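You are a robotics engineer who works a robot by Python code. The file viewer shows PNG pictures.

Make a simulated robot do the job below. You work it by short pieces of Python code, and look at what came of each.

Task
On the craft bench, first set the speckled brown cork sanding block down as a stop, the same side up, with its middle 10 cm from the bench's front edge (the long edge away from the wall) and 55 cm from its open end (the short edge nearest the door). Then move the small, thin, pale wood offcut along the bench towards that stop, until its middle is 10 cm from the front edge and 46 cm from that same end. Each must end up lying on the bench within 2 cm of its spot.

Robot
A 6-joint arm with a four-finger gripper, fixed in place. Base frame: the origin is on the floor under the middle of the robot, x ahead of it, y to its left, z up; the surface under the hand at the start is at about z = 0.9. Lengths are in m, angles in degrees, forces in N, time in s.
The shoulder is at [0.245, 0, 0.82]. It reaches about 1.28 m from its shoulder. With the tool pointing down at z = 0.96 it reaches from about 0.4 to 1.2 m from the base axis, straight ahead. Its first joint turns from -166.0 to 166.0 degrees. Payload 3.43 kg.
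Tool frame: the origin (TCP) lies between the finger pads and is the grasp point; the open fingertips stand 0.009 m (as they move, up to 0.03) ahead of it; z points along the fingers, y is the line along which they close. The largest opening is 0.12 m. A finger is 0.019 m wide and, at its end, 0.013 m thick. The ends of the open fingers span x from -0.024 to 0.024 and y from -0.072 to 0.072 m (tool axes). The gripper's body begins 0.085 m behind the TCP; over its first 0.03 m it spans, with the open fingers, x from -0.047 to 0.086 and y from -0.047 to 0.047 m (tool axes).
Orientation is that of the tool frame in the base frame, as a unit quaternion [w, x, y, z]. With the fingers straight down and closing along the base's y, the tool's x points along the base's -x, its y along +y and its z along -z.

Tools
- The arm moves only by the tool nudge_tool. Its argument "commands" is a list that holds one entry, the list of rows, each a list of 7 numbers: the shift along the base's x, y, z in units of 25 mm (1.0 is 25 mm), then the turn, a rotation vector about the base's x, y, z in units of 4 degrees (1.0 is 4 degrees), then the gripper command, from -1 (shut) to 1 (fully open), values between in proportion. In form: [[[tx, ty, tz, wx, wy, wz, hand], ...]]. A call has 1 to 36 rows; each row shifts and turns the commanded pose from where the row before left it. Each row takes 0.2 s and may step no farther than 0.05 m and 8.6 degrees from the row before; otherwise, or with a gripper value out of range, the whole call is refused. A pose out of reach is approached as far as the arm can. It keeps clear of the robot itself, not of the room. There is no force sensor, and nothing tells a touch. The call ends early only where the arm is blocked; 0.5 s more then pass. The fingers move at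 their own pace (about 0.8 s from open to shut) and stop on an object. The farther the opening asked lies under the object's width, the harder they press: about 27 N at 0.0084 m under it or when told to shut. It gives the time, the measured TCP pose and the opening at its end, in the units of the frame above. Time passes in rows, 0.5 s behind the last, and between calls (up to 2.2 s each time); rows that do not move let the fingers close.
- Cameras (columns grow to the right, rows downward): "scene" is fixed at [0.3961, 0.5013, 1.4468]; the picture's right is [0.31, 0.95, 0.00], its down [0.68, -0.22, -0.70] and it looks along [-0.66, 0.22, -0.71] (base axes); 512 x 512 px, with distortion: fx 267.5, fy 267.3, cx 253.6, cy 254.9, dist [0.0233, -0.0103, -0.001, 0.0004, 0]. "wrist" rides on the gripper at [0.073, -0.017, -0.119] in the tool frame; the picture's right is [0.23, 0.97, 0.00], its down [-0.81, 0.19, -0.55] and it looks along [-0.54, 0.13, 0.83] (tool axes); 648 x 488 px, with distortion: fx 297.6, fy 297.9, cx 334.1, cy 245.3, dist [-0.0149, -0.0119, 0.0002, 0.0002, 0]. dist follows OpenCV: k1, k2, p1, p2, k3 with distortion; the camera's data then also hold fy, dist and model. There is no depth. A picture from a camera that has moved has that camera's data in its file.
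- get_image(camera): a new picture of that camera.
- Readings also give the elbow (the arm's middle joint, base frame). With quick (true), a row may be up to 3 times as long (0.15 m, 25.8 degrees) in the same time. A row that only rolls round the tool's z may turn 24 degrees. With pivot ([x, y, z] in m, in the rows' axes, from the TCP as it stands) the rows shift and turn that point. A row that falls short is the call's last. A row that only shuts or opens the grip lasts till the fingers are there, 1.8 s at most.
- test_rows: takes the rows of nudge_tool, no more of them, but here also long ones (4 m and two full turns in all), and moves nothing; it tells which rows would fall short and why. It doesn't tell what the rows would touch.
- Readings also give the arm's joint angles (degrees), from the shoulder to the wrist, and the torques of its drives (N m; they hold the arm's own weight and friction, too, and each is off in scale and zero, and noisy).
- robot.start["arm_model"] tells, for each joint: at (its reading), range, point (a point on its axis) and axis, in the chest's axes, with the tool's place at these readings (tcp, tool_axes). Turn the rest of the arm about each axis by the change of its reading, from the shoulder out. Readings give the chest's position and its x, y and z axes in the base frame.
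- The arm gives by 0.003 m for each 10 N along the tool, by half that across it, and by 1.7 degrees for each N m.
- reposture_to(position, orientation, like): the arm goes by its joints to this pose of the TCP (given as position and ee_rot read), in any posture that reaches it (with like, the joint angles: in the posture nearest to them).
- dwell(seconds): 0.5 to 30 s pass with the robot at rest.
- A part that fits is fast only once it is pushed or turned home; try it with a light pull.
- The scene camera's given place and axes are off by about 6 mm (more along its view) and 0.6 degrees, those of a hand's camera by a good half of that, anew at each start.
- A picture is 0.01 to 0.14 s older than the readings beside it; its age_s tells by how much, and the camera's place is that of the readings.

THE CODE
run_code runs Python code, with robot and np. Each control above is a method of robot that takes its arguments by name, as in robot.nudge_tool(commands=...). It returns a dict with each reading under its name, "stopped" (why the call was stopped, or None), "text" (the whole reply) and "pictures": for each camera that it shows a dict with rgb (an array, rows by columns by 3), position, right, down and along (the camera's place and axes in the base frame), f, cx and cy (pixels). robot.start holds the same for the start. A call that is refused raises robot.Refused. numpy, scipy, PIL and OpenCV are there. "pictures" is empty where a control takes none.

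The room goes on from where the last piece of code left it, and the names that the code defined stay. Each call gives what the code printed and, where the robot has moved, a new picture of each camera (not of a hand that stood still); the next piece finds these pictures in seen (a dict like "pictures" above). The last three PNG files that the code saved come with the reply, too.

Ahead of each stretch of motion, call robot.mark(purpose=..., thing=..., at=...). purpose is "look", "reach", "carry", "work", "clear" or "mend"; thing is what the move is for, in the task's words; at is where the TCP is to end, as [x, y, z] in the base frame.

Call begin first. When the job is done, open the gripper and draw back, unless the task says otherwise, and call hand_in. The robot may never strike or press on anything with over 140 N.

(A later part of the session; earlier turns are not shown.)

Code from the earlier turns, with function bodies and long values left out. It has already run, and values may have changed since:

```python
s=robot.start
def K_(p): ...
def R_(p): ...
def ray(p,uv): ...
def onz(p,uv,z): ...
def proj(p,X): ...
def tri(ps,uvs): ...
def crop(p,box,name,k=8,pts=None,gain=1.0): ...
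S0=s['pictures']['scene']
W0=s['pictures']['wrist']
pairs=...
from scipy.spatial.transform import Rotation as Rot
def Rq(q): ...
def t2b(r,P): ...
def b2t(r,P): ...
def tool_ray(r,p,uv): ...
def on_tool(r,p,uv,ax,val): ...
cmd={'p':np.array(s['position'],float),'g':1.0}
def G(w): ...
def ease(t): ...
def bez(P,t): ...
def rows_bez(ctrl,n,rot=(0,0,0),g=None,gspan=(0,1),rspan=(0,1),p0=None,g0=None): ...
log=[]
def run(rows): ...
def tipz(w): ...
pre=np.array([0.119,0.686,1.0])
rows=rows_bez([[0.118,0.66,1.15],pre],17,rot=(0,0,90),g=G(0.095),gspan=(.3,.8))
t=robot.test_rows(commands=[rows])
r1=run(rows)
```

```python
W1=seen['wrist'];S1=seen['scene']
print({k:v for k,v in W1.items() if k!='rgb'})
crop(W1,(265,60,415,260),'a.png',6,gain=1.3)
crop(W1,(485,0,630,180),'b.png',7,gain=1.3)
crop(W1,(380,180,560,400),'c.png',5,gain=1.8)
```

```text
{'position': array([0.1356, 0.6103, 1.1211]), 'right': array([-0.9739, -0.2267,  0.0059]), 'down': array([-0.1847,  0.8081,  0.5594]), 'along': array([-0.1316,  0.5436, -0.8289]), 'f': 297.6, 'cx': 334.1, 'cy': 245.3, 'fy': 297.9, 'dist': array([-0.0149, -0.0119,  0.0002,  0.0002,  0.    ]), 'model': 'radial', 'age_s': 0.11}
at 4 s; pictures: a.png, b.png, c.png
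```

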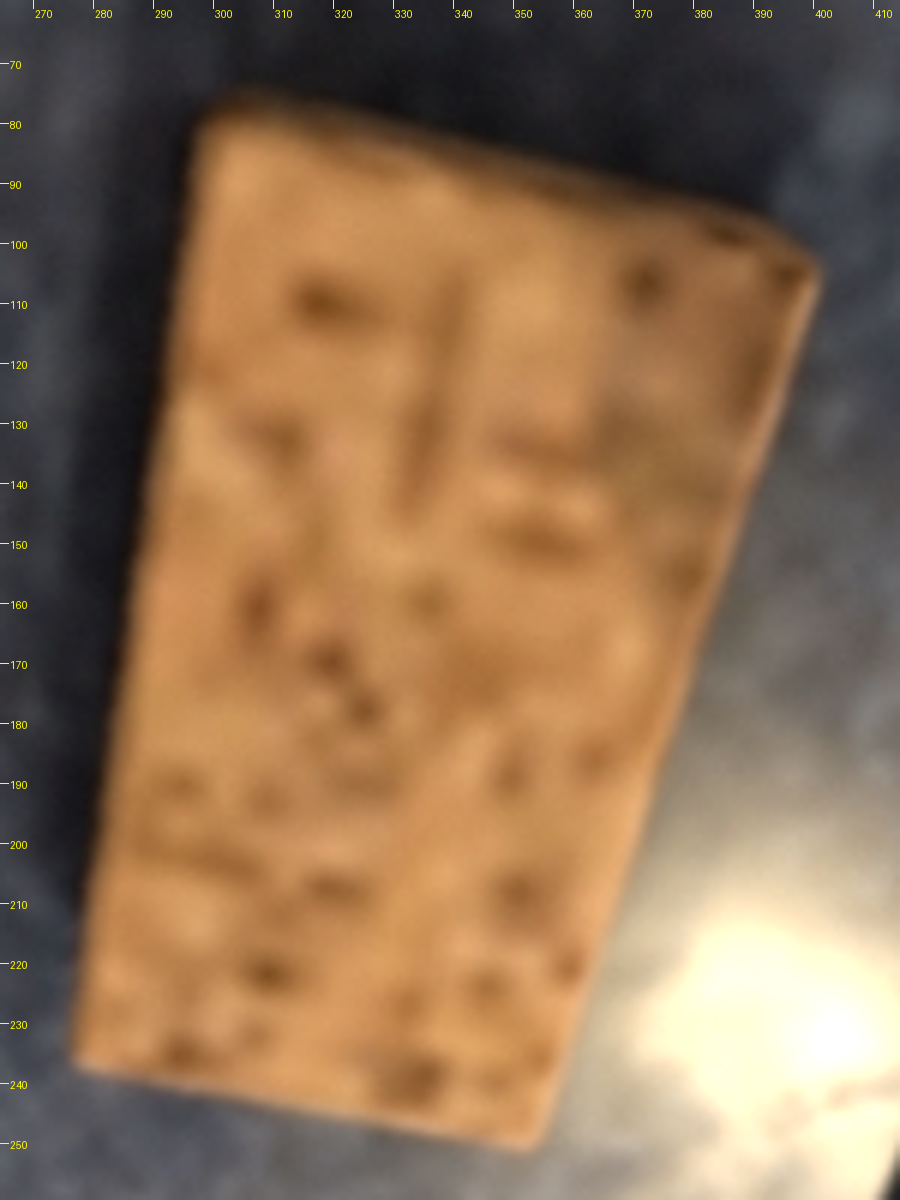

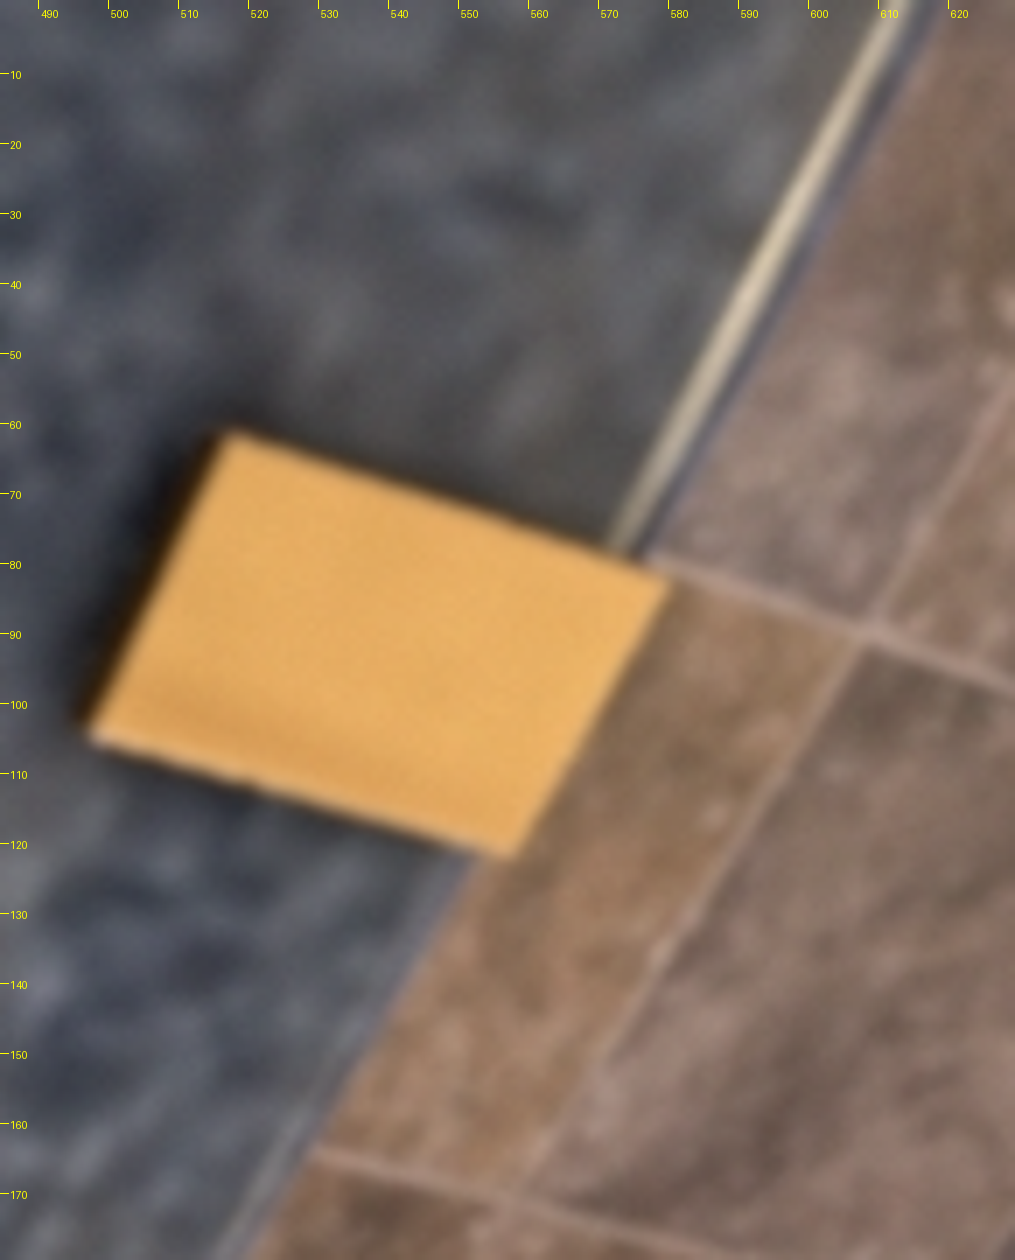

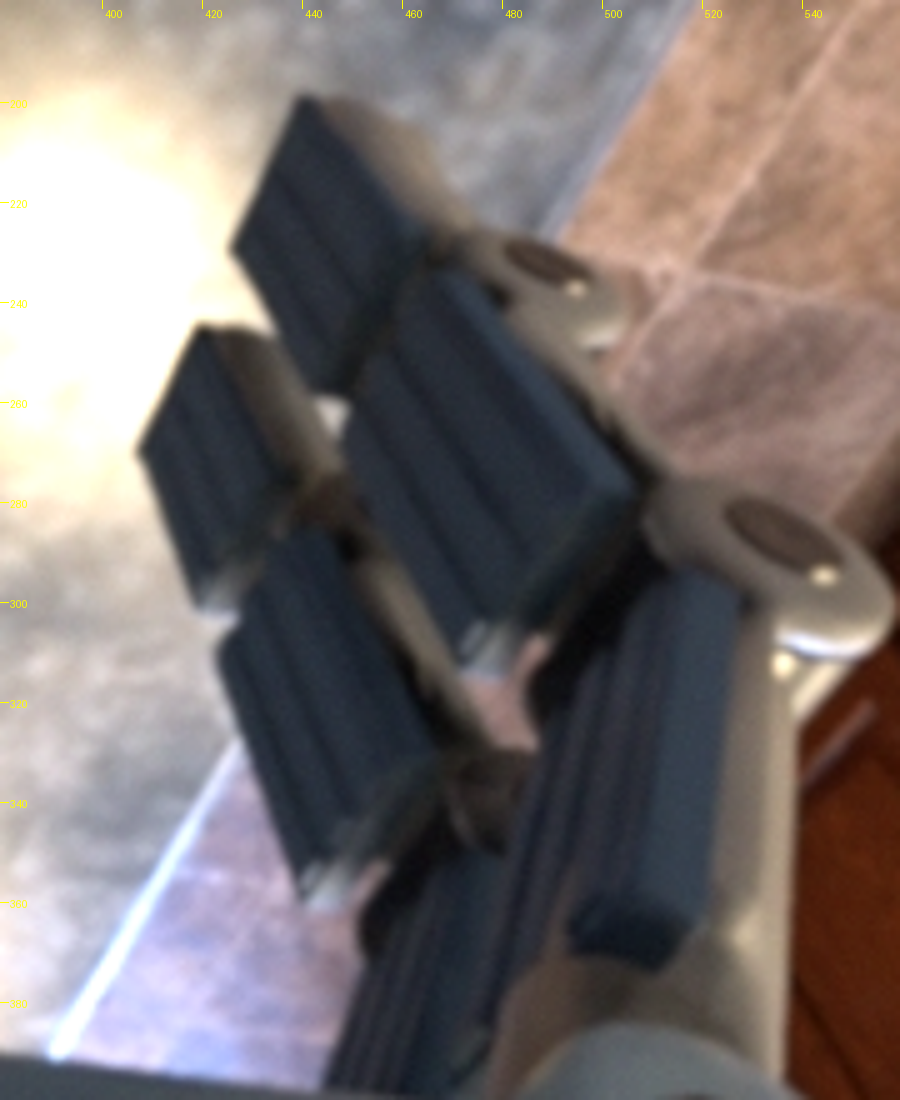

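```python
from scipy.optimize import least_squares
views={'S0':(S0,None),'W0':(W0,s),'W1':(W1,r1)}
obs={k:{'S0':a,'W0':b} for k,(a,b) in pairs.items()}
for k,uv in {'off_FL':(580.8,82),'off_FR':(557.8,122.2),'off_BR':(496.8,105.2),'off_BL':(516.8,60.7),
 'ck_FL':(402,102),'ck_FR':(354.3,251.5),'ck_BR':(276,237.5),'ck_BL':(297.5,78)}.items(): obs[k]['W1']=uv
obs['sp1']={'S0':(281.5,323.3),'W0':(463.7,176.5),'W1':(318,109.8)}
obs['sp2']={'S0':(272.9,313),'W0':(468.2,151.3),'W1':(372,106.5)}
obs['sp3']={'S0':(311.3,302.5),'W0':(537,170.5),'W1':(333.5,239)}
obs['sp4']={'S0':(311.3,311.2),'W0':(520.3,184.2),'W1':(309,221.7)}
obs['sp5']={'W0':(485.7,183),'W1':(307.5,161)}
for k,o in obs.items(): print(k,*tri([W0,W1],[o['W0'],o['W1']]))
# finger features in tool frame: (view, uv, tool point with z offset unknown)
fing=[]
for x,uv in zip((.024,.005,-.005,-.024),[(471,213),(453.5,246),(447,259),(431.5,287)]): fing.append(('W0',uv,(x,.0597,.009)))
for x,uv in zip((.024,.005,-.005,-.024),[(210.5,156),(210.5,197),(210.5,213),(210,247)]): fing.append(('W0',uv,(x,-.0597,.009)))
for x,uv in zip((.024,.005,-.005,-.024),[(440,198),(425,229),(419,244),(406.5,270)]): fing.append(('W1',uv,(x,.0475,tipz(.095))))
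fingS=[('S0',(137,286),(-.024,-.0597,.009)),('S0',(224,265),(-.024,.0597,.009))]
front={'S0':[(153,304.5),(186,296),(260,277),(302,266),(382,246.5),(440,231),(510,213.5)],'W0':[(452,2),(500,17),(559,38),(640,70)],'W1':[(617.5,3),(601.5,35),(577,78),(553,122),(529,164),(520,178),(492,227)]}
end={'S0':[(129.7,320),(129.7,340),(129.7,370),(129.7,415),(130,450),(130,505)],'W0':[(210.5,5),(210.5,40),(210.5,140),(209.8,260),(209.5,330)]}
def pert(p,d):
    q=dict(p);R=R_(p);q['position']=np.array(p['position'])+R@d[:3]
    R2=R@Rot.from_rotvec(d[3:6]).as_matrix();q['right'],q['down'],q['along']=R2.T;return q
def solve(verbose=True,usef=True):
    names=list(obs);wv=[v for v in views if v[0]=='W']
    def unpack(x):
        cams={};base={}
        for v,(p,r) in views.items():
            if v[0]=='S': cams[v]=pert(p,x[0:6])
            else:
                i=wv.index(v);base[v]=pert(p,x[6:12]);cams[v]=pert(base[v],x[18+6*i:24+6*i])
        X=x[18+6*len(wv):].reshape(-1,3);return cams,base,X
    def f(x):
        cams,base,X=unpack(x);zb,xf,ye,dz,th,_=x[12:18];res=[]
        res+=list(x[0:6]/np.array([.005,.005,.008,.008,.008,.008]))+list(x[6:12]/np.array([.0025,.0025,.004,.005,.005,.005]))
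        for i in range(len(wv)): res+=list(x[18+6*i:24+6*i]/np.array([.0007]*3+[.002]*3))
        res+=[dz/.003,_,(zb-.9)/.01]
        for k,P in zip(names,X):
            for v,uv in obs[k].items(): res+=list((proj(cams[v],P)[0]-uv)/(1.5 if k[:2]=='ck' else 0.6))
            if k[:3]=='off': res.append((P[2]-zb-th)/.0003)
        res.append((th-.004)/.002)
        if usef:
            for v,uv,P in fing: res+=list((proj(base[v],t2b(views[v][1],np.array(P)+[0,0,dz]))[0]-uv)/2.5)
            for v,uv,P in fingS: res+=list((proj(cams[v],t2b(s,np.array(P)+[0,0,dz]))[0]-uv)/1.2)
        for v,l in front.items(): res+=list((onz(cams[v],l,zb-.002)[:,0]-xf)/.002)
        for v,l in end.items(): res+=list((onz(cams[v],l,zb-.002)[:,1]-ye)/.0015)
        return np.array(res)
    X0=[tri([views[v][0] for v in obs[k]],list(obs[k].values()))[0] for k in names]
    x0=np.r_[np.zeros(12),.9,-.028,.327,0,.004,0,np.zeros(6*len(wv)),np.ravel(X0)]
    o=least_squares(f,x0,x_scale=.001);x=o.x;sd=np.sqrt(np.diag(np.linalg.inv(o.jac.T@o.jac)))
    cams,base,X=unpack(x)
    if verbose:
        print('cost',o.cost,len(o.fun));print('scene',x[:6],'\nwrist',x[6:12],sd[6:12]);print('zb,xf,ye,dz,th',x[12:17],sd[12:17])
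        for k,P in zip(names,X): print(k,P)
    return x,cams,dict(zip(names,X))
xs,cams,PX=solve()
_=solve(usef=False)
```

```text
off_FL [-0.0244  0.5906  0.9087] [np.float64(9.8149063925267e-05), np.float64(9.814906392551015e-05)]
off_FR [-0.0241  0.6165  0.9097] [np.float64(0.0002982192929389348), np.float64(0.0002982192929390012)]
off_BR [0.0224 0.6172 0.9094] [np.float64(0.00044649811001914167), np.float64(0.00044649811001900625)]
off_BL [0.0226 0.591  0.9085] [np.float64(0.0004640335891583378), np.float64(0.0004640335891580591)]
ck_FL [0.0885 0.6286 0.9299] [np.float64(0.0011384172478787378), np.float64(0.0011384172478787035)]
ck_FR [0.0879 0.7393 0.9279] [np.float64(0.00010342748752719911), np.float64(0.00010342748752727198)]
ck_BR [0.1499 0.7397 0.9289] [np.float64(0.0004349618316028951), np.float64(0.00043496183160299907)]
ck_BL [0.1503 0.6298 0.9307] [np.float64(0.0009533070191929056), np.float64(0.0009533070191929277)]
sp1 [0.1358 0.6436 0.9309] [np.float64(0.0009282792476259262), np.float64(0.0009282792476259275)]
sp2 [0.1055 0.6346 0.9307] [np.float64(0.0006458246580385422), np.float64(0.0006458246580385159)]
sp3 [0.1066 0.7315 0.9286] [np.float64(0.0005163182828702447), np.float64(0.0005163182828703163)]
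sp4 [0.1277 0.72   0.93  ] [np.float64(0.0005760624456077532), np.float64(0.0005760624456079225)]
sp5 [0.1367 0.6752 0.9309] [np.float64(0.0005387962184768232), np.float64(0.0005387962184768665)]
cost 12.20662702116048 165
scene [-0.0062  0.0039 -0.0042 -0.0018 -0.0007 -0.0015] 
wrist [-0.0001  0.      0.0029  0.0027 -0.0033  0.0042] [0.0006 0.0013 0.0018 0.0035 0.003  0.0027]
zb,xf,ye,dz,th [ 0.9018 -0.0252  0.3239 -0.0018  0.0058] [0.003  0.0014 0.0015 0.0021 0.0015]
off_FL [-0.0232  0.5919  0.9076]
off_FR [-0.0231  0.6175  0.9076]
off_BR [0.0233 0.6179 0.9076]
off_BL [0.0237 0.5918 0.9075]
ck_FL [0.0896 0.6287 0.9285]
ck_FR [0.0896 0.7371 0.929 ]
ck_BR [0.1505 0.7365 0.9305]
ck_BL [0.1511 0.6298 0.9291]
sp1 [0.1366 0.6432 0.9305]
sp2 [0.1063 0.6346 0.9299]
sp3 [0.108  0.7285 0.9308]
sp4 [0.1287 0.7176 0.9313]
sp5 [0.1375 0.6744 0.9306]
cost 7.44556094408113 137
scene [-0.0044  0.0023 -0.0023 -0.0012 -0.004  -0.0007] 
wrist [ 0.0015  0.0003  0.0008  0.0012 -0.0039  0.0028] [0.0015 0.0018 0.0026 0.0038 0.0032 0.0032]
zb,xf,ye,dz,th [ 0.905  -0.0254  0.3251 -0.      0.0058] [0.0038 0.0014 0.0022 0.003  0.0015]
off_FL [-0.0233  0.5916  0.9108]
off_FR [-0.0232  0.6171  0.9109]
off_BR [0.0229 0.6175 0.9109]
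off_BL [0.0233 0.5915 0.9108]
ck_FL [0.0888 0.6282 0.9319]
ck_FR [0.0887 0.7361 0.9323]
ck_BR [0.1492 0.7356 0.9338]
ck_BL [0.1498 0.6293 0.9326]
sp1 [0.1355 0.6427 0.934 ]
sp2 [0.1054 0.6341 0.9334]
sp3 [0.1069 0.7276 0.934 ]
sp4 [0.1275 0.7168 0.9345]
sp5 [0.1363 0.6735 0.9344]
at 4 s; pictures: none, as the robot has not moved
```

```python
robot.mark(purpose="reach",thing="cork sanding block",at=[0.120,0.683,0.937])
rows=rows_bez([[0.121,0.684,0.937]],7,g=G(0.085),gspan=(0,.6))
rows+=[[0,0,0,0,0,0,G(0.052)]]
r2=run(rows)
```

```text
cmd [0.121 0.684 0.937] stopped None
clock: 6.6
position: [0.1201, 0.6842, 0.9374]
ee_rot: [-0.001, -0.706, 0.709, 0.003]
gripper_width: 0.062
joint angles: [-101.5, 19.7, 0.0, 104.0, -0.5, 89.8, 11.8]
joint torques: [1.48, -27.98, -1.38, -17.07, -0.24, 0.05, -0.09]
elbow: [0.2089, 0.1648, 1.2885]
joints allow a turn about the tool's z of: [160.0, -180.0]
chest position: [0.256, 0.0011, 0.8165]
chest axes: [[0.9999, 0.0, -0.0132], [0.0, 1.0, -0.0001], [0.0132, 0.0001, 0.9999]]
at 7 s; pictures: scene, wrist
```

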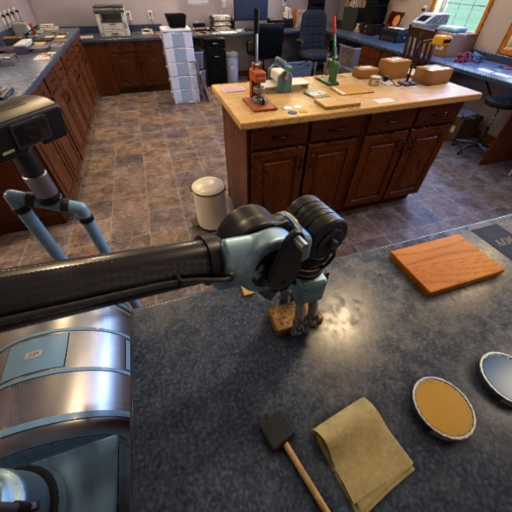

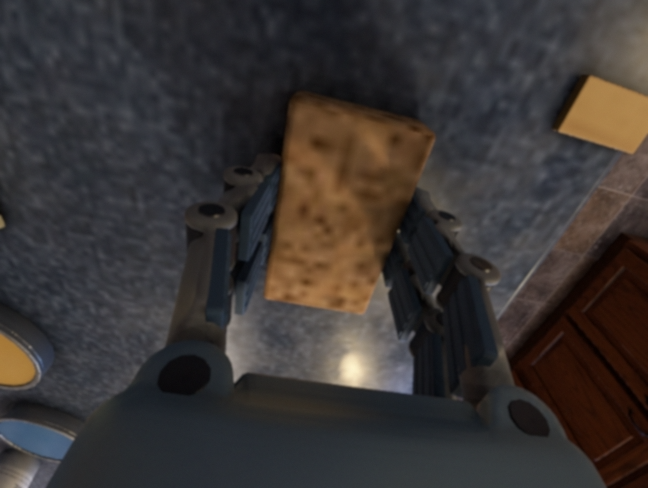

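```python
W2=seen['wrist'];S2=seen['scene']
crop(W2,(540,60,648,200),'a.png',8,gain=1.6)
crop(W2,(215,80,475,330),'b.png',4,gain=1.8)
crop(S2,(255,275,340,345),'c.png',12,gain=1.6)
```

```text
at 7 s; pictures: a.png, b.png, c.png
```

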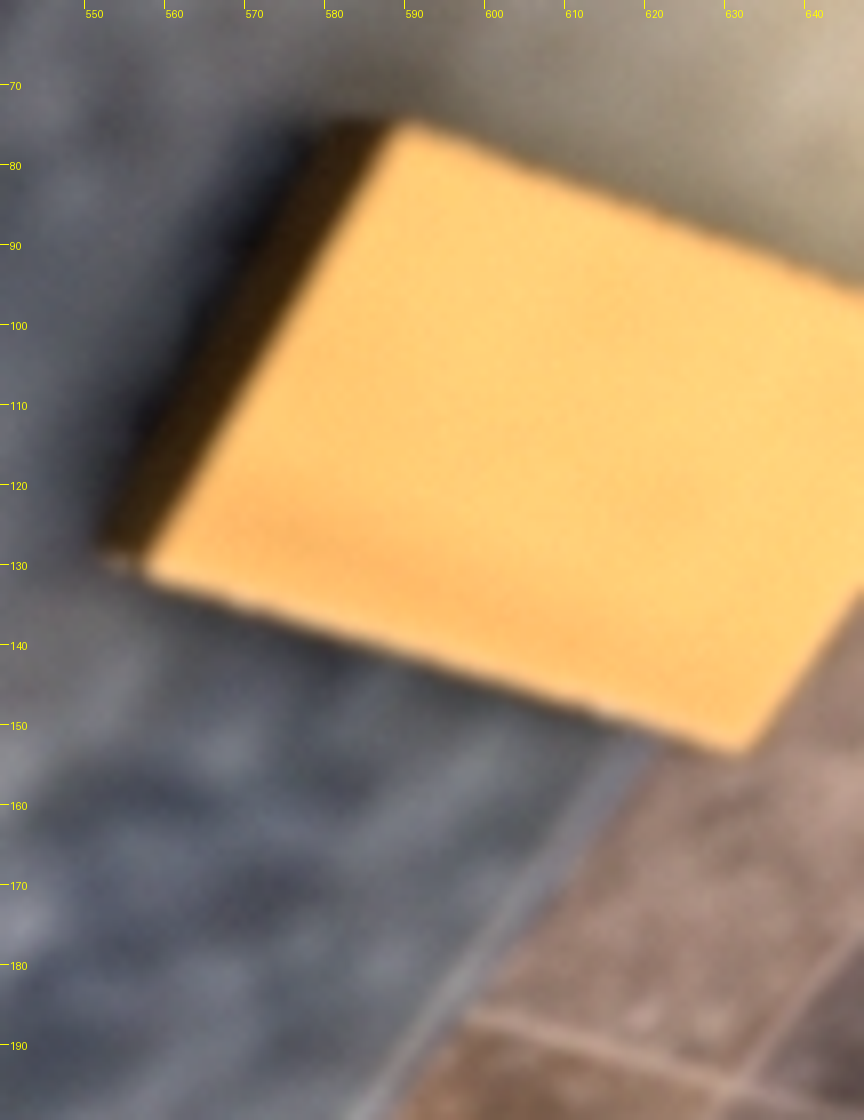

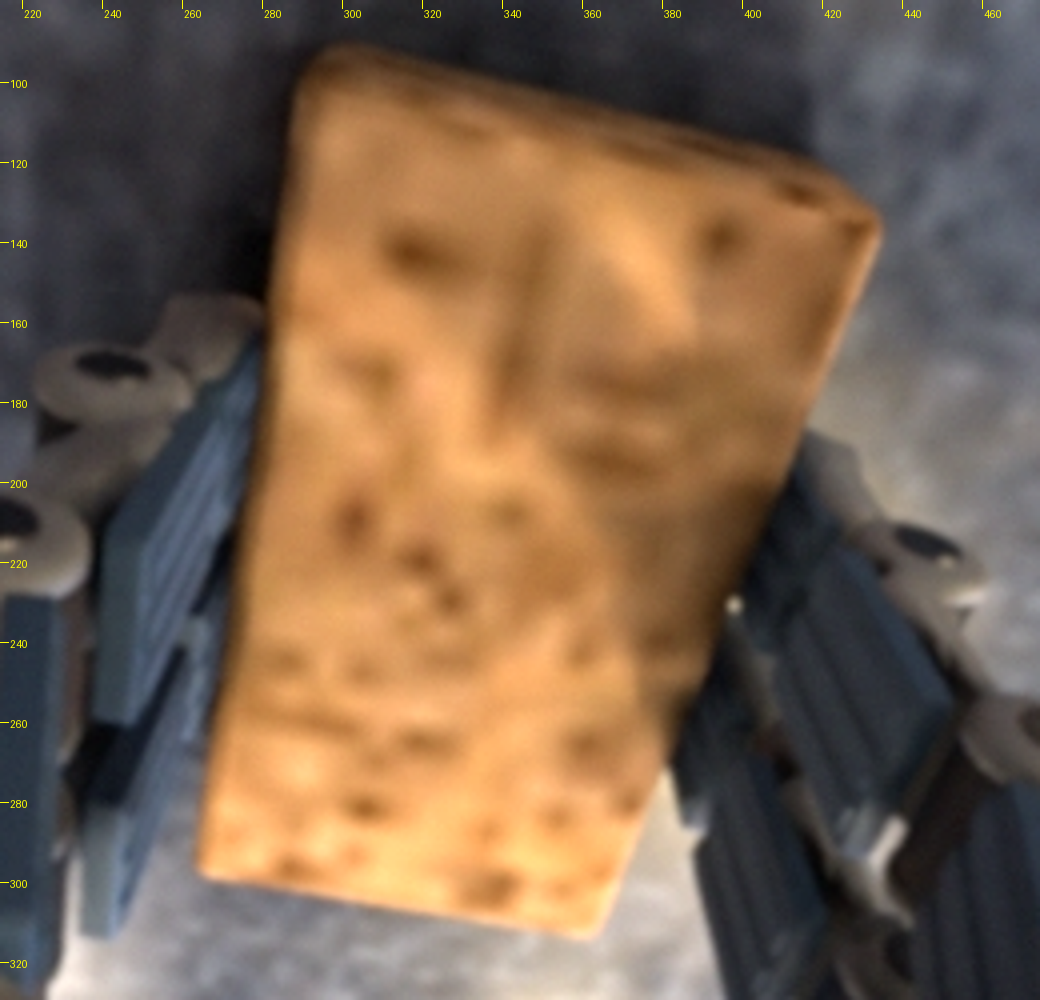

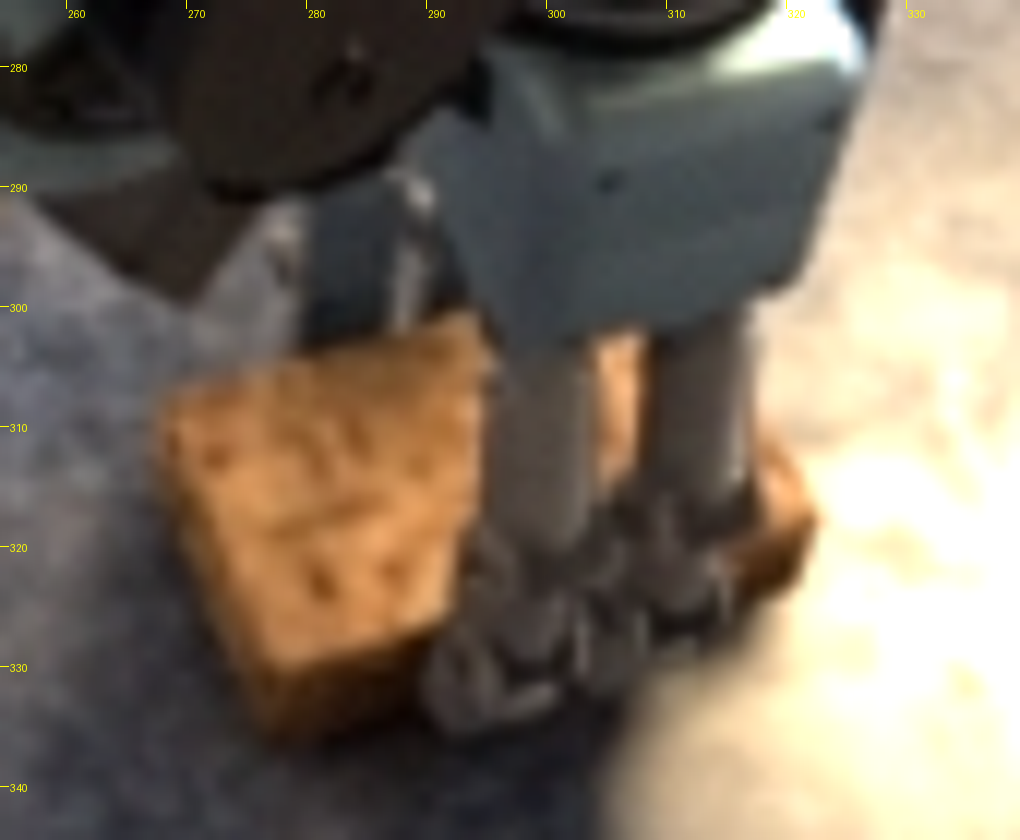

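```python
views['W2']=(W2,r2)
for k,uv in {'off_FR':(632.3,154.6),'off_BR':(556.8,131.3),'off_BL':(589.5,73.7)}.items(): obs[k]['W2']=uv
front['W2']=[(622,153),(599,186),(589,198)]
xs,cams,PX=solve()
c=cams['W2']
for k,uv in (('off_BL',(581,74)),('off_BR',(551.5,128.5))):
    P=PX[k];e=[np.linalg.norm(proj(c,P-[0,0,t])[0]-uv) for t in np.arange(0,.015,.0002)]
    print(k,'thick',np.argmin(e)*.0002,min(e))
ck=onz(c,[(435.5,132),(364,314.5),(263.5,299),(289,97)],.930);print(ck,ck.mean(0))
for nm,uv,k in (('sp1',(317,142.5),'sp1'),('sp2',(394.5,139),'sp2'),('sp3',(337,301),'sp3'),('sp4',(305.5,281.3),'sp4'),('sp5',(303,209.5),'sp5')): print(nm,onz(c,[uv],PX[k][2])[0]-PX[k])
```

```text
cost 13.051175495289057 180
scene [-0.0061  0.0037 -0.0048 -0.0025 -0.0004 -0.0017] 
wrist [-0.0001 -0.      0.0029  0.0024 -0.0034  0.004 ] [0.0006 0.0013 0.0018 0.0035 0.0029 0.0027]
zb,xf,ye,dz,th [ 0.901  -0.0253  0.3236 -0.0017  0.0058] [0.0028 0.0014 0.0014 0.0021 0.0013]
off_FL [-0.0233  0.5922  0.9068]
off_FR [-0.0232  0.618   0.9068]
off_BR [0.0234 0.6181 0.9068]
off_BL [0.0237 0.5921 0.9067]
ck_FL [0.0897 0.629  0.9278]
ck_FR [0.0898 0.7377 0.9284]
ck_BR [0.1508 0.7371 0.9299]
ck_BL [0.1513 0.6301 0.9285]
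sp1 [0.1368 0.6436 0.9299]
sp2 [0.1065 0.6349 0.9293]
sp3 [0.1082 0.7291 0.9301]
sp4 [0.1289 0.7182 0.9307]
sp5 [0.1377 0.6749 0.93  ]
off_BL thick 0.0056 1.4708505217863297
off_BR thick 0.0046 0.9104154605857674
[[0.09   0.6287 0.93  ]
 [0.0892 0.7369 0.93  ]
 [0.1495 0.7374 0.93  ]
 [0.15   0.6292 0.93  ]] [0.1197 0.6831 0.93  ]
sp1 [-0.0006  0.0001  0.    ]
sp2 [-0.0013  0.0004  0.    ]
sp3 [-0.0005  0.0003  0.    ]
sp4 [-0.0008  0.      0.    ]
sp5 [-0.001   0.0006  0.    ]
at 7 s; pictures: none, as the robot has not moved
```

```python
XF,YE=-0.0253,0.3237
d=np.array([XF+.10-0.1198,YE+.55-0.6831,-0.0007])
p0=cmd['p'].copy();p1=p0+d
rows=rows_bez([p0+[0,0,.055],p1+[0,0,.055],p1],16)
print(np.abs(np.array(rows)).max(0))
robot.mark(purpose="carry",thing="cork sanding block",at=[0.075,0.875,0.937])
r3=run(rows)
```

```text
[0.2494 1.0542 0.3184 0.     0.     0.     0.1333]
cmd [0.0759 0.8746 0.9363] stopped None
clock: 10.0
position: [0.075, 0.8759, 0.9371]
ee_rot: [-0.001, -0.706, 0.709, 0.003]
gripper_width: 0.062
joint angles: [-101.9, 44.8, 0.0, 88.9, -0.5, 89.8, 12.1]
joint torques: [1.1, -41.07, -1.86, -17.31, -0.18, -0.05, -0.02]
elbow: [0.1711, 0.3459, 1.1732]
joints allow a turn about the tool's z of: [160.0, -180.0]
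chest position: [0.256, 0.0011, 0.8165]
chest axes: [[0.9999, 0.0, -0.0132], [0.0, 1.0, -0.0001], [0.0132, 0.0001, 0.9999]]
at 10 s; pictures: scene, wrist
```

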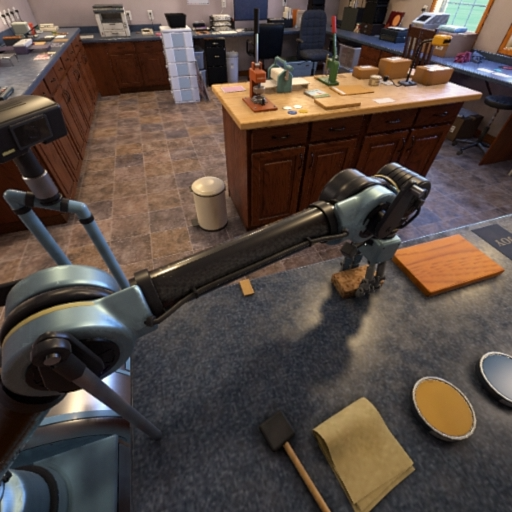

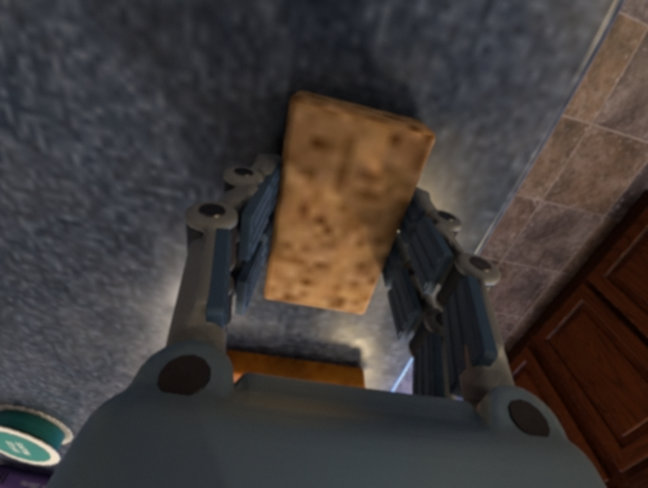

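```python
W3=seen['wrist'];S3=seen['scene']
c=pert(W3,xs[6:12]);cs=pert(S3,xs[:6])
ck=onz(c,[(435.5,132),(364,314.5),(263.5,299),(289,97)],.930);print(ck.mean(0))
edge=np.array([[XF,y,.899] for y in np.arange(.76,1.0,.02)])
crop(W3,(400,0,648,270),'a.png',4,pts=proj(c,edge),gain=1.4)
m=ck.mean(0);box=[[m[0]+a*.031,m[1]+b*.0545,z] for a in(-1,1) for b in(-1,1) for z in(.901,.930)]
crop(S3,(320,245,400,310),'b.png',12,pts=proj(cs,box),gain=1.6)
print(np.abs(W3['rgb'][110:290,300:370].astype(int)-W2['rgb'][110:290,300:370]).mean())
```

```text
[0.0742 0.8762 0.93  ]
10.432989417989418
at 10 s; pictures: a.png, b.png
```

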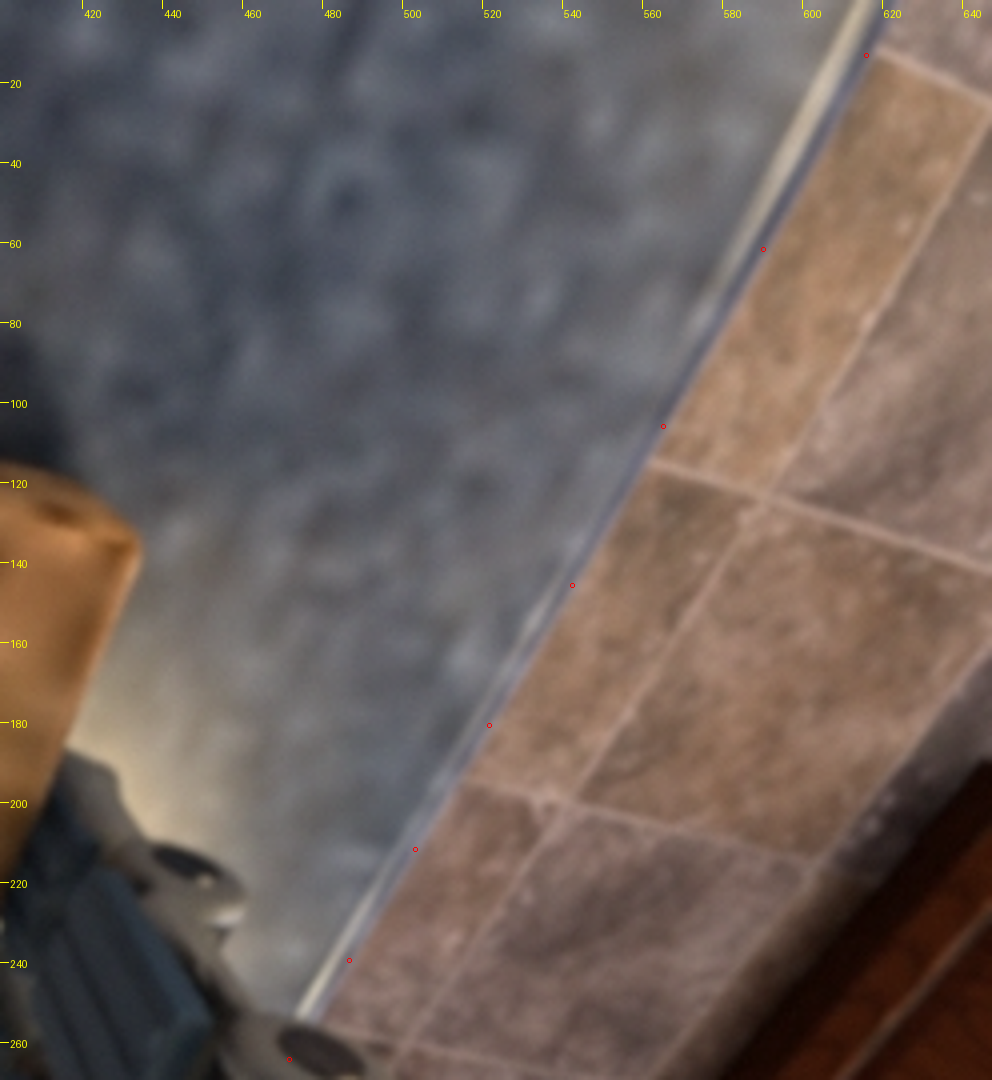

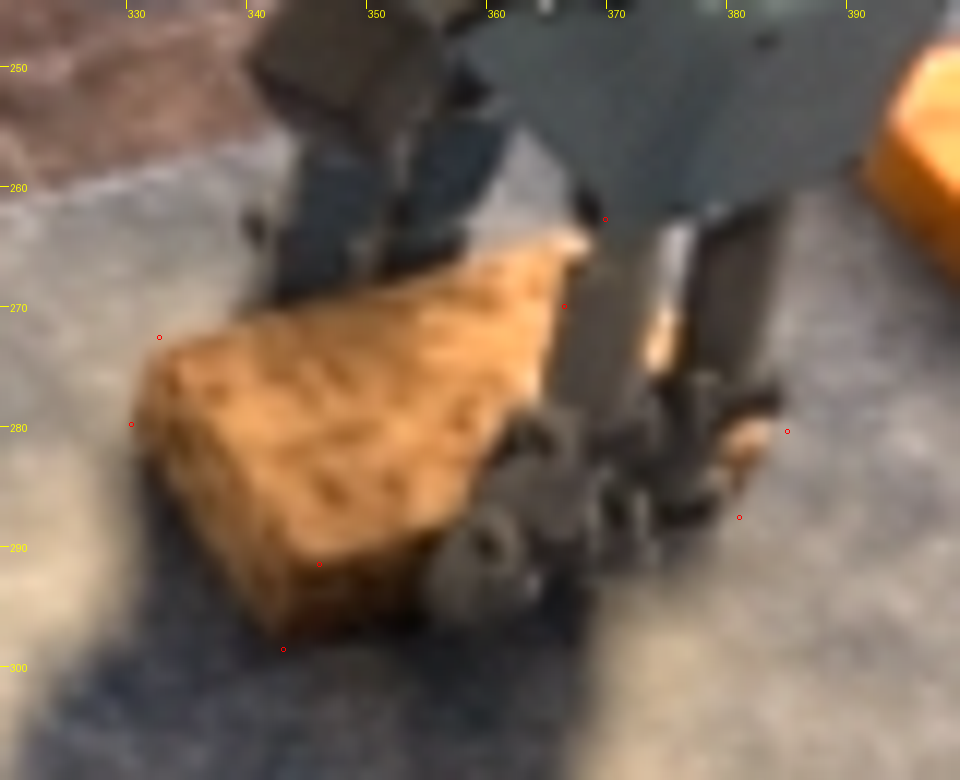

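```python
robot.mark(purpose="clear",thing="cork sanding block",at=[0.075,0.875,0.937])
r4=run([[0,0,0,0,0,0,G(0.082)]])
assert r4['gripper_width']>0.076
p0=cmd['p'].copy();p1=np.array([0.001,0.6055,0.955])
rows=rows_bez([p0+[0,0,.10],p1+[0.003,0.02,.07],p1],17,g=G(0.068),gspan=(.5,.8))
print(np.abs(np.array(rows)).max(0))
robot.mark(purpose="reach",thing="wood offcut",at=[0.0,0.605,0.931])
r5=run(rows)
```

```text
cmd [0.0759 0.8746 0.9363] stopped None
clock: 10.6
position: [0.0747, 0.876, 0.9367]
ee_rot: [-0.001, -0.705, 0.709, 0.004]
gripper_width: 0.0822
joint angles: [-101.9, 44.8, 0.0, 88.9, -0.4, 89.8, 12.1]
joint torques: [2.05, -41.14, -1.01, -17.5, -0.27, 0.03, -0.1]
elbow: [0.1711, 0.3459, 1.1732]
joints allow a turn about the tool's z of: [160.0, -180.0]
chest position: [0.256, 0.0011, 0.8165]
chest axes: [[0.9999, 0.0, -0.0132], [0.0, 1.0, -0.0001], [0.0132, 0.0001, 0.9999]]
[0.3872 1.3669 0.5247 0.     0.     0.     0.3667]
cmd [0.001  0.6055 0.955 ] stopped None
clock: 14.4
position: [-0.001, 0.6047, 0.9564]
ee_rot: [-0.001, 0.708, -0.706, -0.003]
gripper_width: 0.068
joint angles: [-113.3, 14.9, 0.0, 103.4, -0.6, 90.0, 23.1]
joint torques: [2.31, -25.43, -1.58, -17.45, -0.24, 0.07, -0.16]
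elbow: [0.1918, 0.1178, 1.3007]
joints allow a turn about the tool's z of: [150.0, -190.0]
chest position: [0.256, 0.0011, 0.8165]
chest axes: [[0.9999, 0.0, -0.0132], [0.0, 1.0, -0.0001], [0.0132, 0.0001, 0.9999]]
at 14 s; pictures: scene, wrist
```

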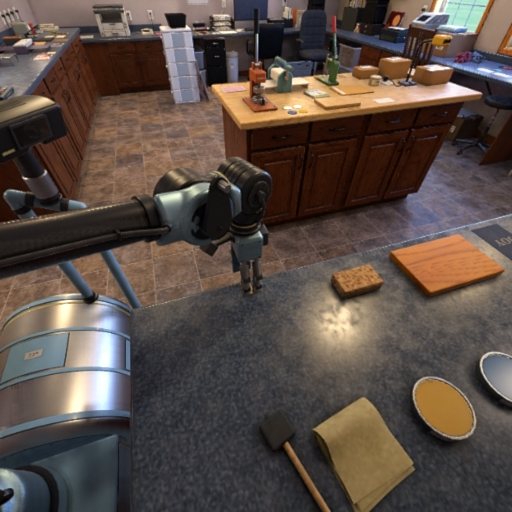

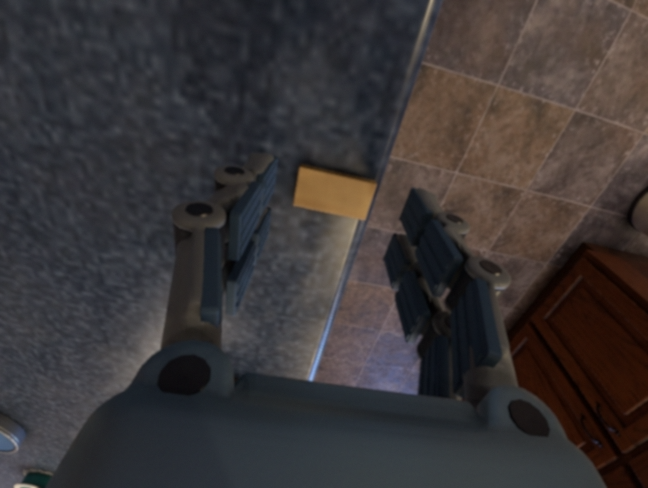

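```python
W5=seen['wrist'];S5=seen['scene']
c=pert(W5,xs[6:12])
O=np.array([PX[k] for k in('off_FL','off_FR','off_BR','off_BL')])
tp=np.array([[x,y,tipz(.068)+xs[15]] for x in(-.024,-.005,.005,.024) for y in(-.034,.034)])
crop(W5,(235,135,435,285),'a.png',6,pts=proj(c,np.r_[O,t2b(r5,tp)]),gain=2.2)
crop(W5,(280,155,390,230),'b.png',10,gain=1.5)
crop(S5,(225,250,280,305),'c.png',16,gain=1.8,pts=proj(pert(S5,xs[:6]),np.r_[O,t2b(r5,tp*[1,72/60*1.15,1])]))
```

```text
at 14 s; pictures: a.png, b.png, c.png
```

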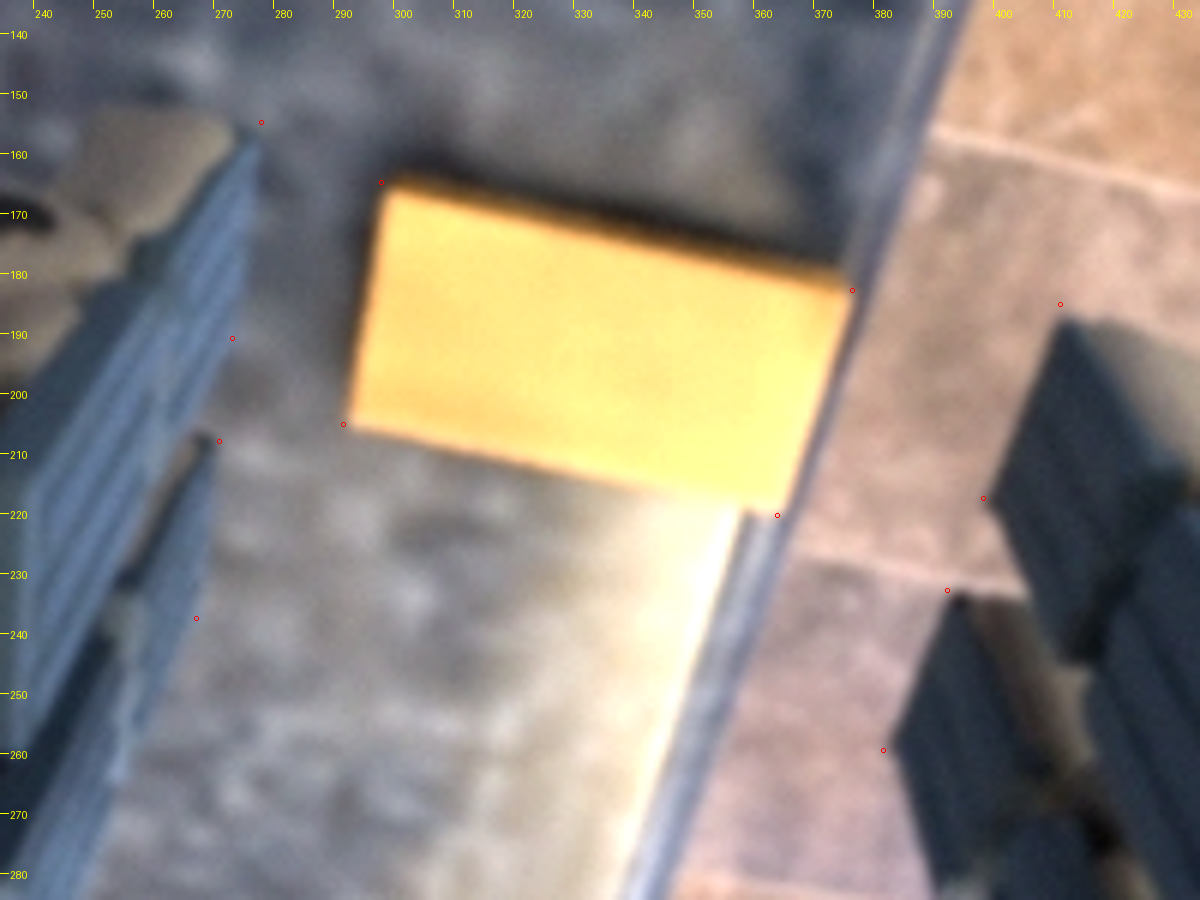

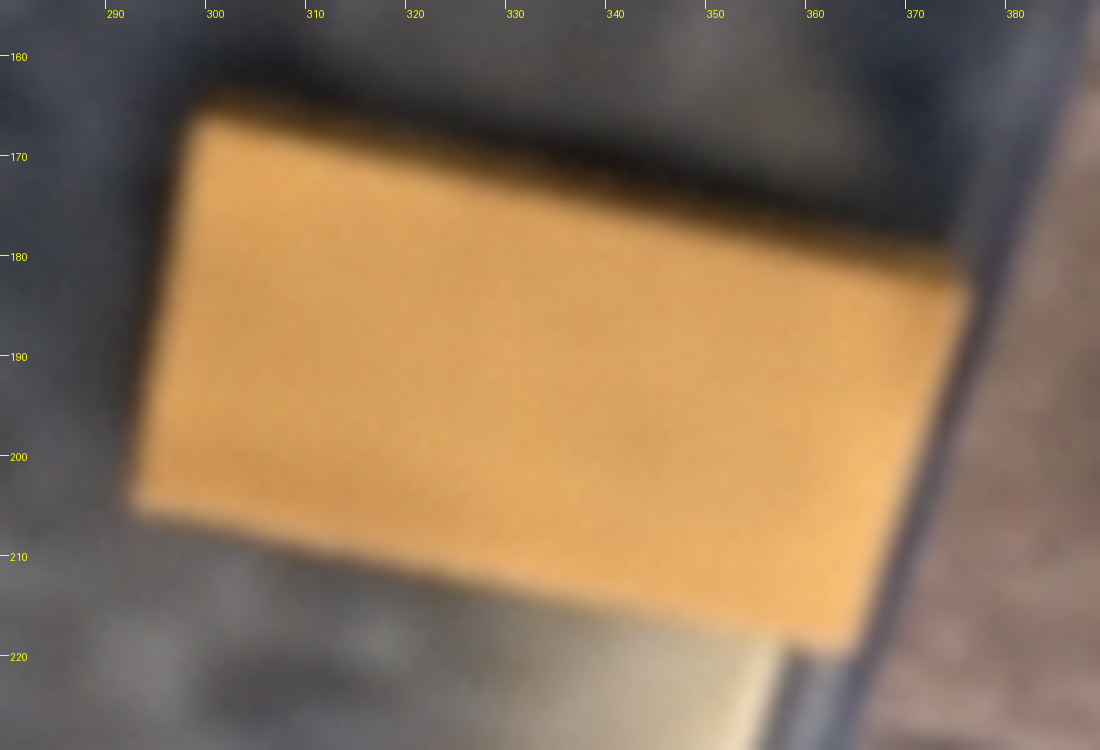

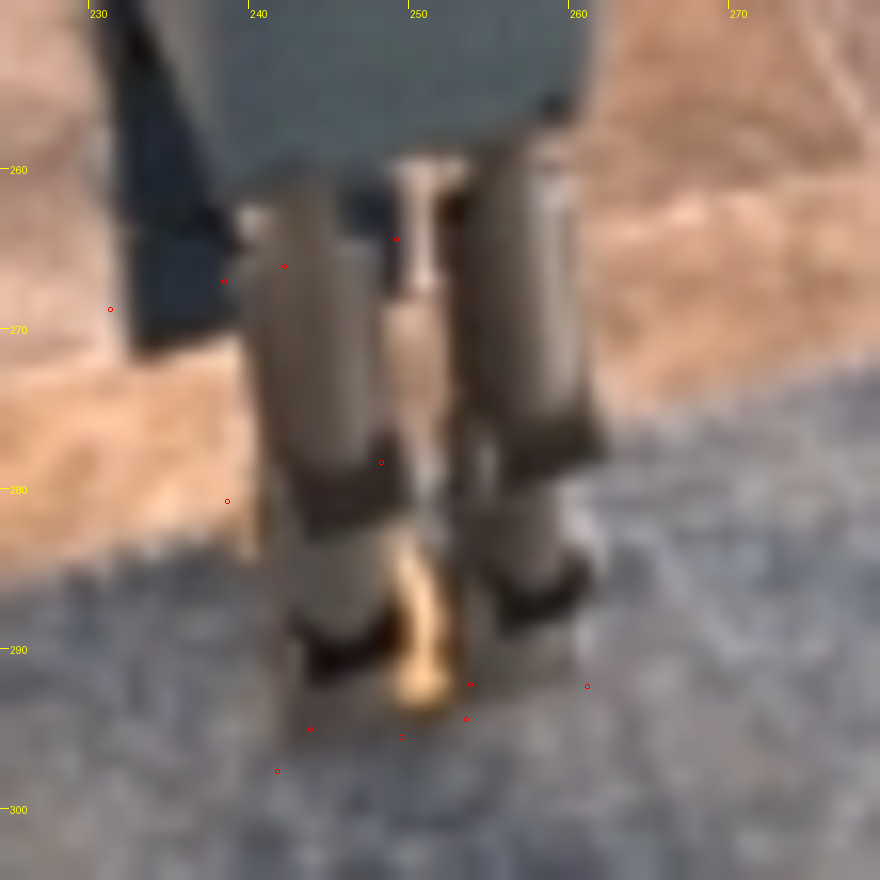

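```python
views['W5']=(W5,r5)
for k,uv in {'off_FL':(377,183),'off_FR':(364.8,220.3),'off_BR':(292.2,205.4),'off_BL':(298.8,165.4)}.items(): obs[k]['W5']=uv
front['W5']=[(397,135),(389.5,157),(366.5,226),(346,283)]
for x,uv in zip((.024,.005,-.005,-.024),[(411.5,186.5),(399,218),(393,233),(382.5,259)]): fing.append(('W5',uv,(x,.034,tipz(.068))))
for x,uv in zip((.024,.005,-.005),[(278,157),(273.5,190.5),(270.5,208)]): fing.append(('W5',uv,(x,-.034,tipz(.068))))
xs,cams,PX=solve()
O=np.array([PX[k] for k in('off_FL','off_FR','off_BR','off_BL')])
c=pert(W5,xs[6:12])
O5=onz(c,[obs[k]['W5'] for k in('off_FL','off_FR','off_BR','off_BL')],O[:,2].mean())
print('offcut',O.mean(0),O5.mean(0),'in tool',b2t(r5,O5),b2t(r5,O5).mean(0))
print('tcp z for tips at offcut top',O[:,2].mean()+tipz(.047)+xs[15],' at bench',xs[12]+tipz(.047)+xs[15])
```

```text
cost 15.141703474000373 212
scene [-0.006   0.0038 -0.0051 -0.0021 -0.0006 -0.0017] 
wrist [-0.0001 -0.      0.0028  0.0024 -0.0033  0.004 ] [0.0006 0.0012 0.0018 0.0032 0.0028 0.0024]
zb,xf,ye,dz,th [ 0.9001 -0.0263  0.3232 -0.0018  0.0067] [0.0026 0.0011 0.0012 0.0021 0.0012]
off_FL [-0.0233  0.5921  0.9067]
off_FR [-0.0233  0.618   0.9068]
off_BR [0.0233 0.6181 0.9068]
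off_BL [0.0236 0.5921 0.9067]
ck_FL [0.0896 0.629  0.9278]
ck_FR [0.0897 0.7378 0.9283]
ck_BR [0.1507 0.7371 0.9299]
ck_BL [0.1513 0.6301 0.9285]
sp1 [0.1368 0.6436 0.9299]
sp2 [0.1064 0.6349 0.9293]
sp3 [0.1081 0.7292 0.9301]
sp4 [0.1288 0.7182 0.9306]
sp5 [0.1377 0.6749 0.9299]
offcut [0.0001 0.6051 0.9068] [-0.0001  0.605   0.9068] in tool [[ 0.0128  0.0223  0.0496]
 [-0.0129  0.0224  0.0498]
 [-0.013  -0.0243  0.0496]
 [ 0.0129 -0.0245  0.0495]] [-0.0001 -0.001   0.0496]
tcp z for tips at offcut top 0.9346726356075075  at bench 0.928000988317634
at 14 s; pictures: none, as the robot has not moved
```

```python
p1=cmd['p']+[0.001,0,-0.0257]
rows=rows_bez([p1],5,g=G(0.060),gspan=(0,.6))+[[0,0,0,0,0,0,G(0.040)]]
robot.mark(purpose="reach",thing="wood offcut",at=[0.0,0.605,0.930])
r6=run(rows)
```

```text
cmd [0.002  0.6055 0.9293] stopped None
clock: 16.4
position: [0.0005, 0.6053, 0.9302]
ee_rot: [0.0, 0.708, -0.706, -0.003]
gripper_width: 0.0466
joint angles: [-113.2, 15.7, 0.0, 106.6, -0.6, 90.0, 23.0]
joint torques: [2.22, -24.72, -1.7, -16.79, -0.31, -0.28, -0.11]
elbow: [0.1917, 0.1269, 1.301]
joints allow a turn about the tool's z of: [150.0, -190.0]
chest position: [0.256, 0.001, 0.8165]
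chest axes: [[0.9999, 0.0, -0.0132], [0.0, 1.0, 0.0], [0.0132, 0.0, 0.9999]]
at 16 s; pictures: scene, wrist
```

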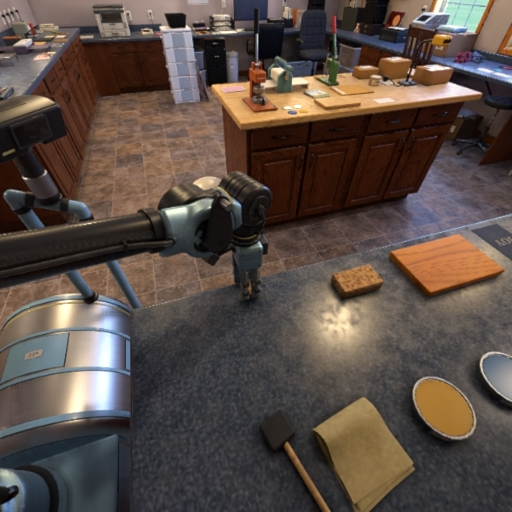

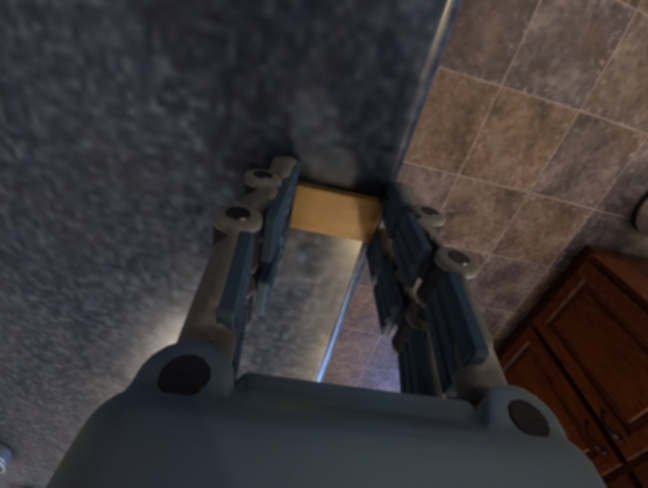

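```python
W6=seen['wrist'];S6=seen['scene']
c=pert(W6,xs[6:12])
crop(W6,(250,140,430,280),'a.png',6,pts=proj(c,O),gain=2.2)
print(b2t(r6,O))
```

```text
[[ 0.0132  0.0238  0.0235]
 [-0.0126  0.0237  0.0236]
 [-0.0126 -0.0229  0.0234]
 [ 0.0134 -0.0232  0.0233]]
at 16 s; pictures: a.png
```

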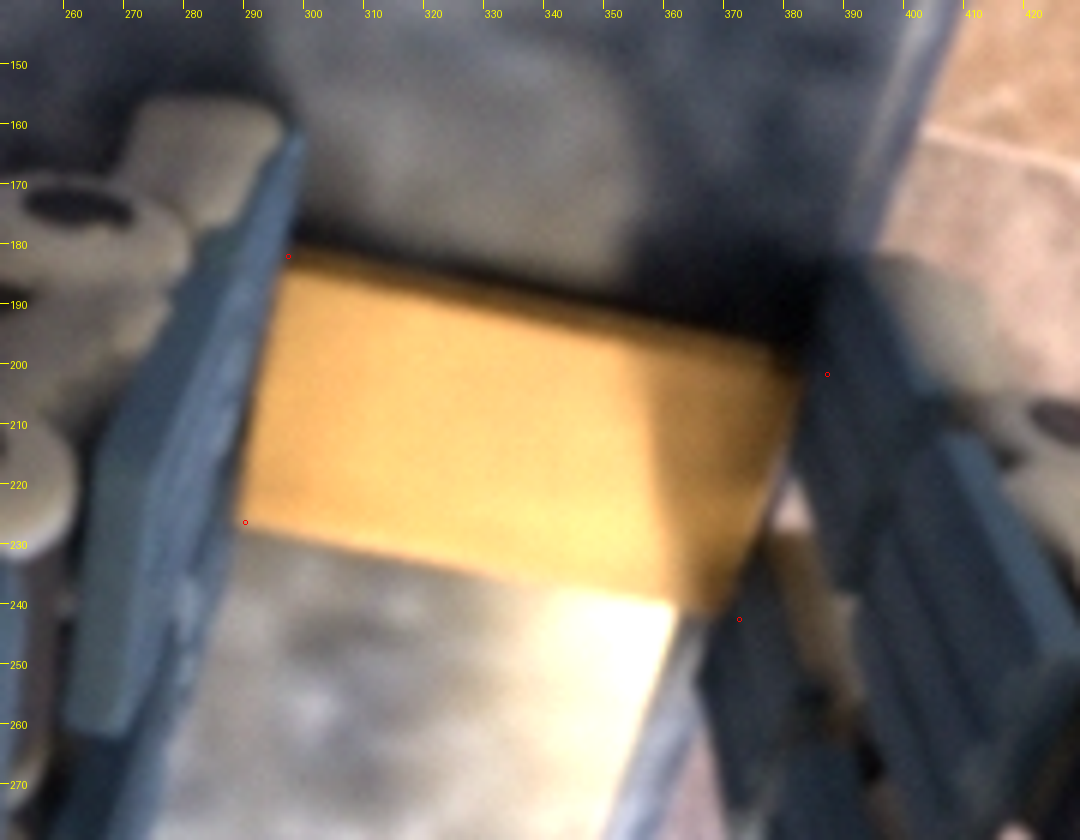

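```python
d=np.array([0.0742-0.0008,0.7835-0.6053-0.0005,0])
rows=np.array(rows_bez([cmd['p']+d],18))
rows[0,2]+=0.0008/.025;rows[1,2]+=0.0003/.025
rows[-2,2]-=0.0003/.025;rows[-1,2]-=0.0004/.025
robot.mark(purpose="carry",thing="wood offcut",at=[0.074,0.7835,0.930])
r7=run(rows.tolist())
```

```text
cmd [0.0754 0.7832 0.9297] stopped None
clock: 20.4
position: [0.0754, 0.7848, 0.9305]
ee_rot: [-0.001, 0.708, -0.706, -0.002]
gripper_width: 0.0466
joint angles: [-103.4, 32.6, 0.0, 98.5, -0.8, 90.0, 13.2]
joint torques: [2.44, -35.38, -0.38, -17.79, -0.27, 0.0, -0.2]
elbow: [0.1837, 0.263, 1.2433]
joints allow a turn about the tool's z of: [160.0, -180.0]
chest position: [0.256, 0.0011, 0.8165]
chest axes: [[0.9999, 0.0, -0.0132], [0.0, 1.0, -0.0001], [0.0132, 0.0001, 0.9999]]
at 20 s; pictures: scene, wrist
```

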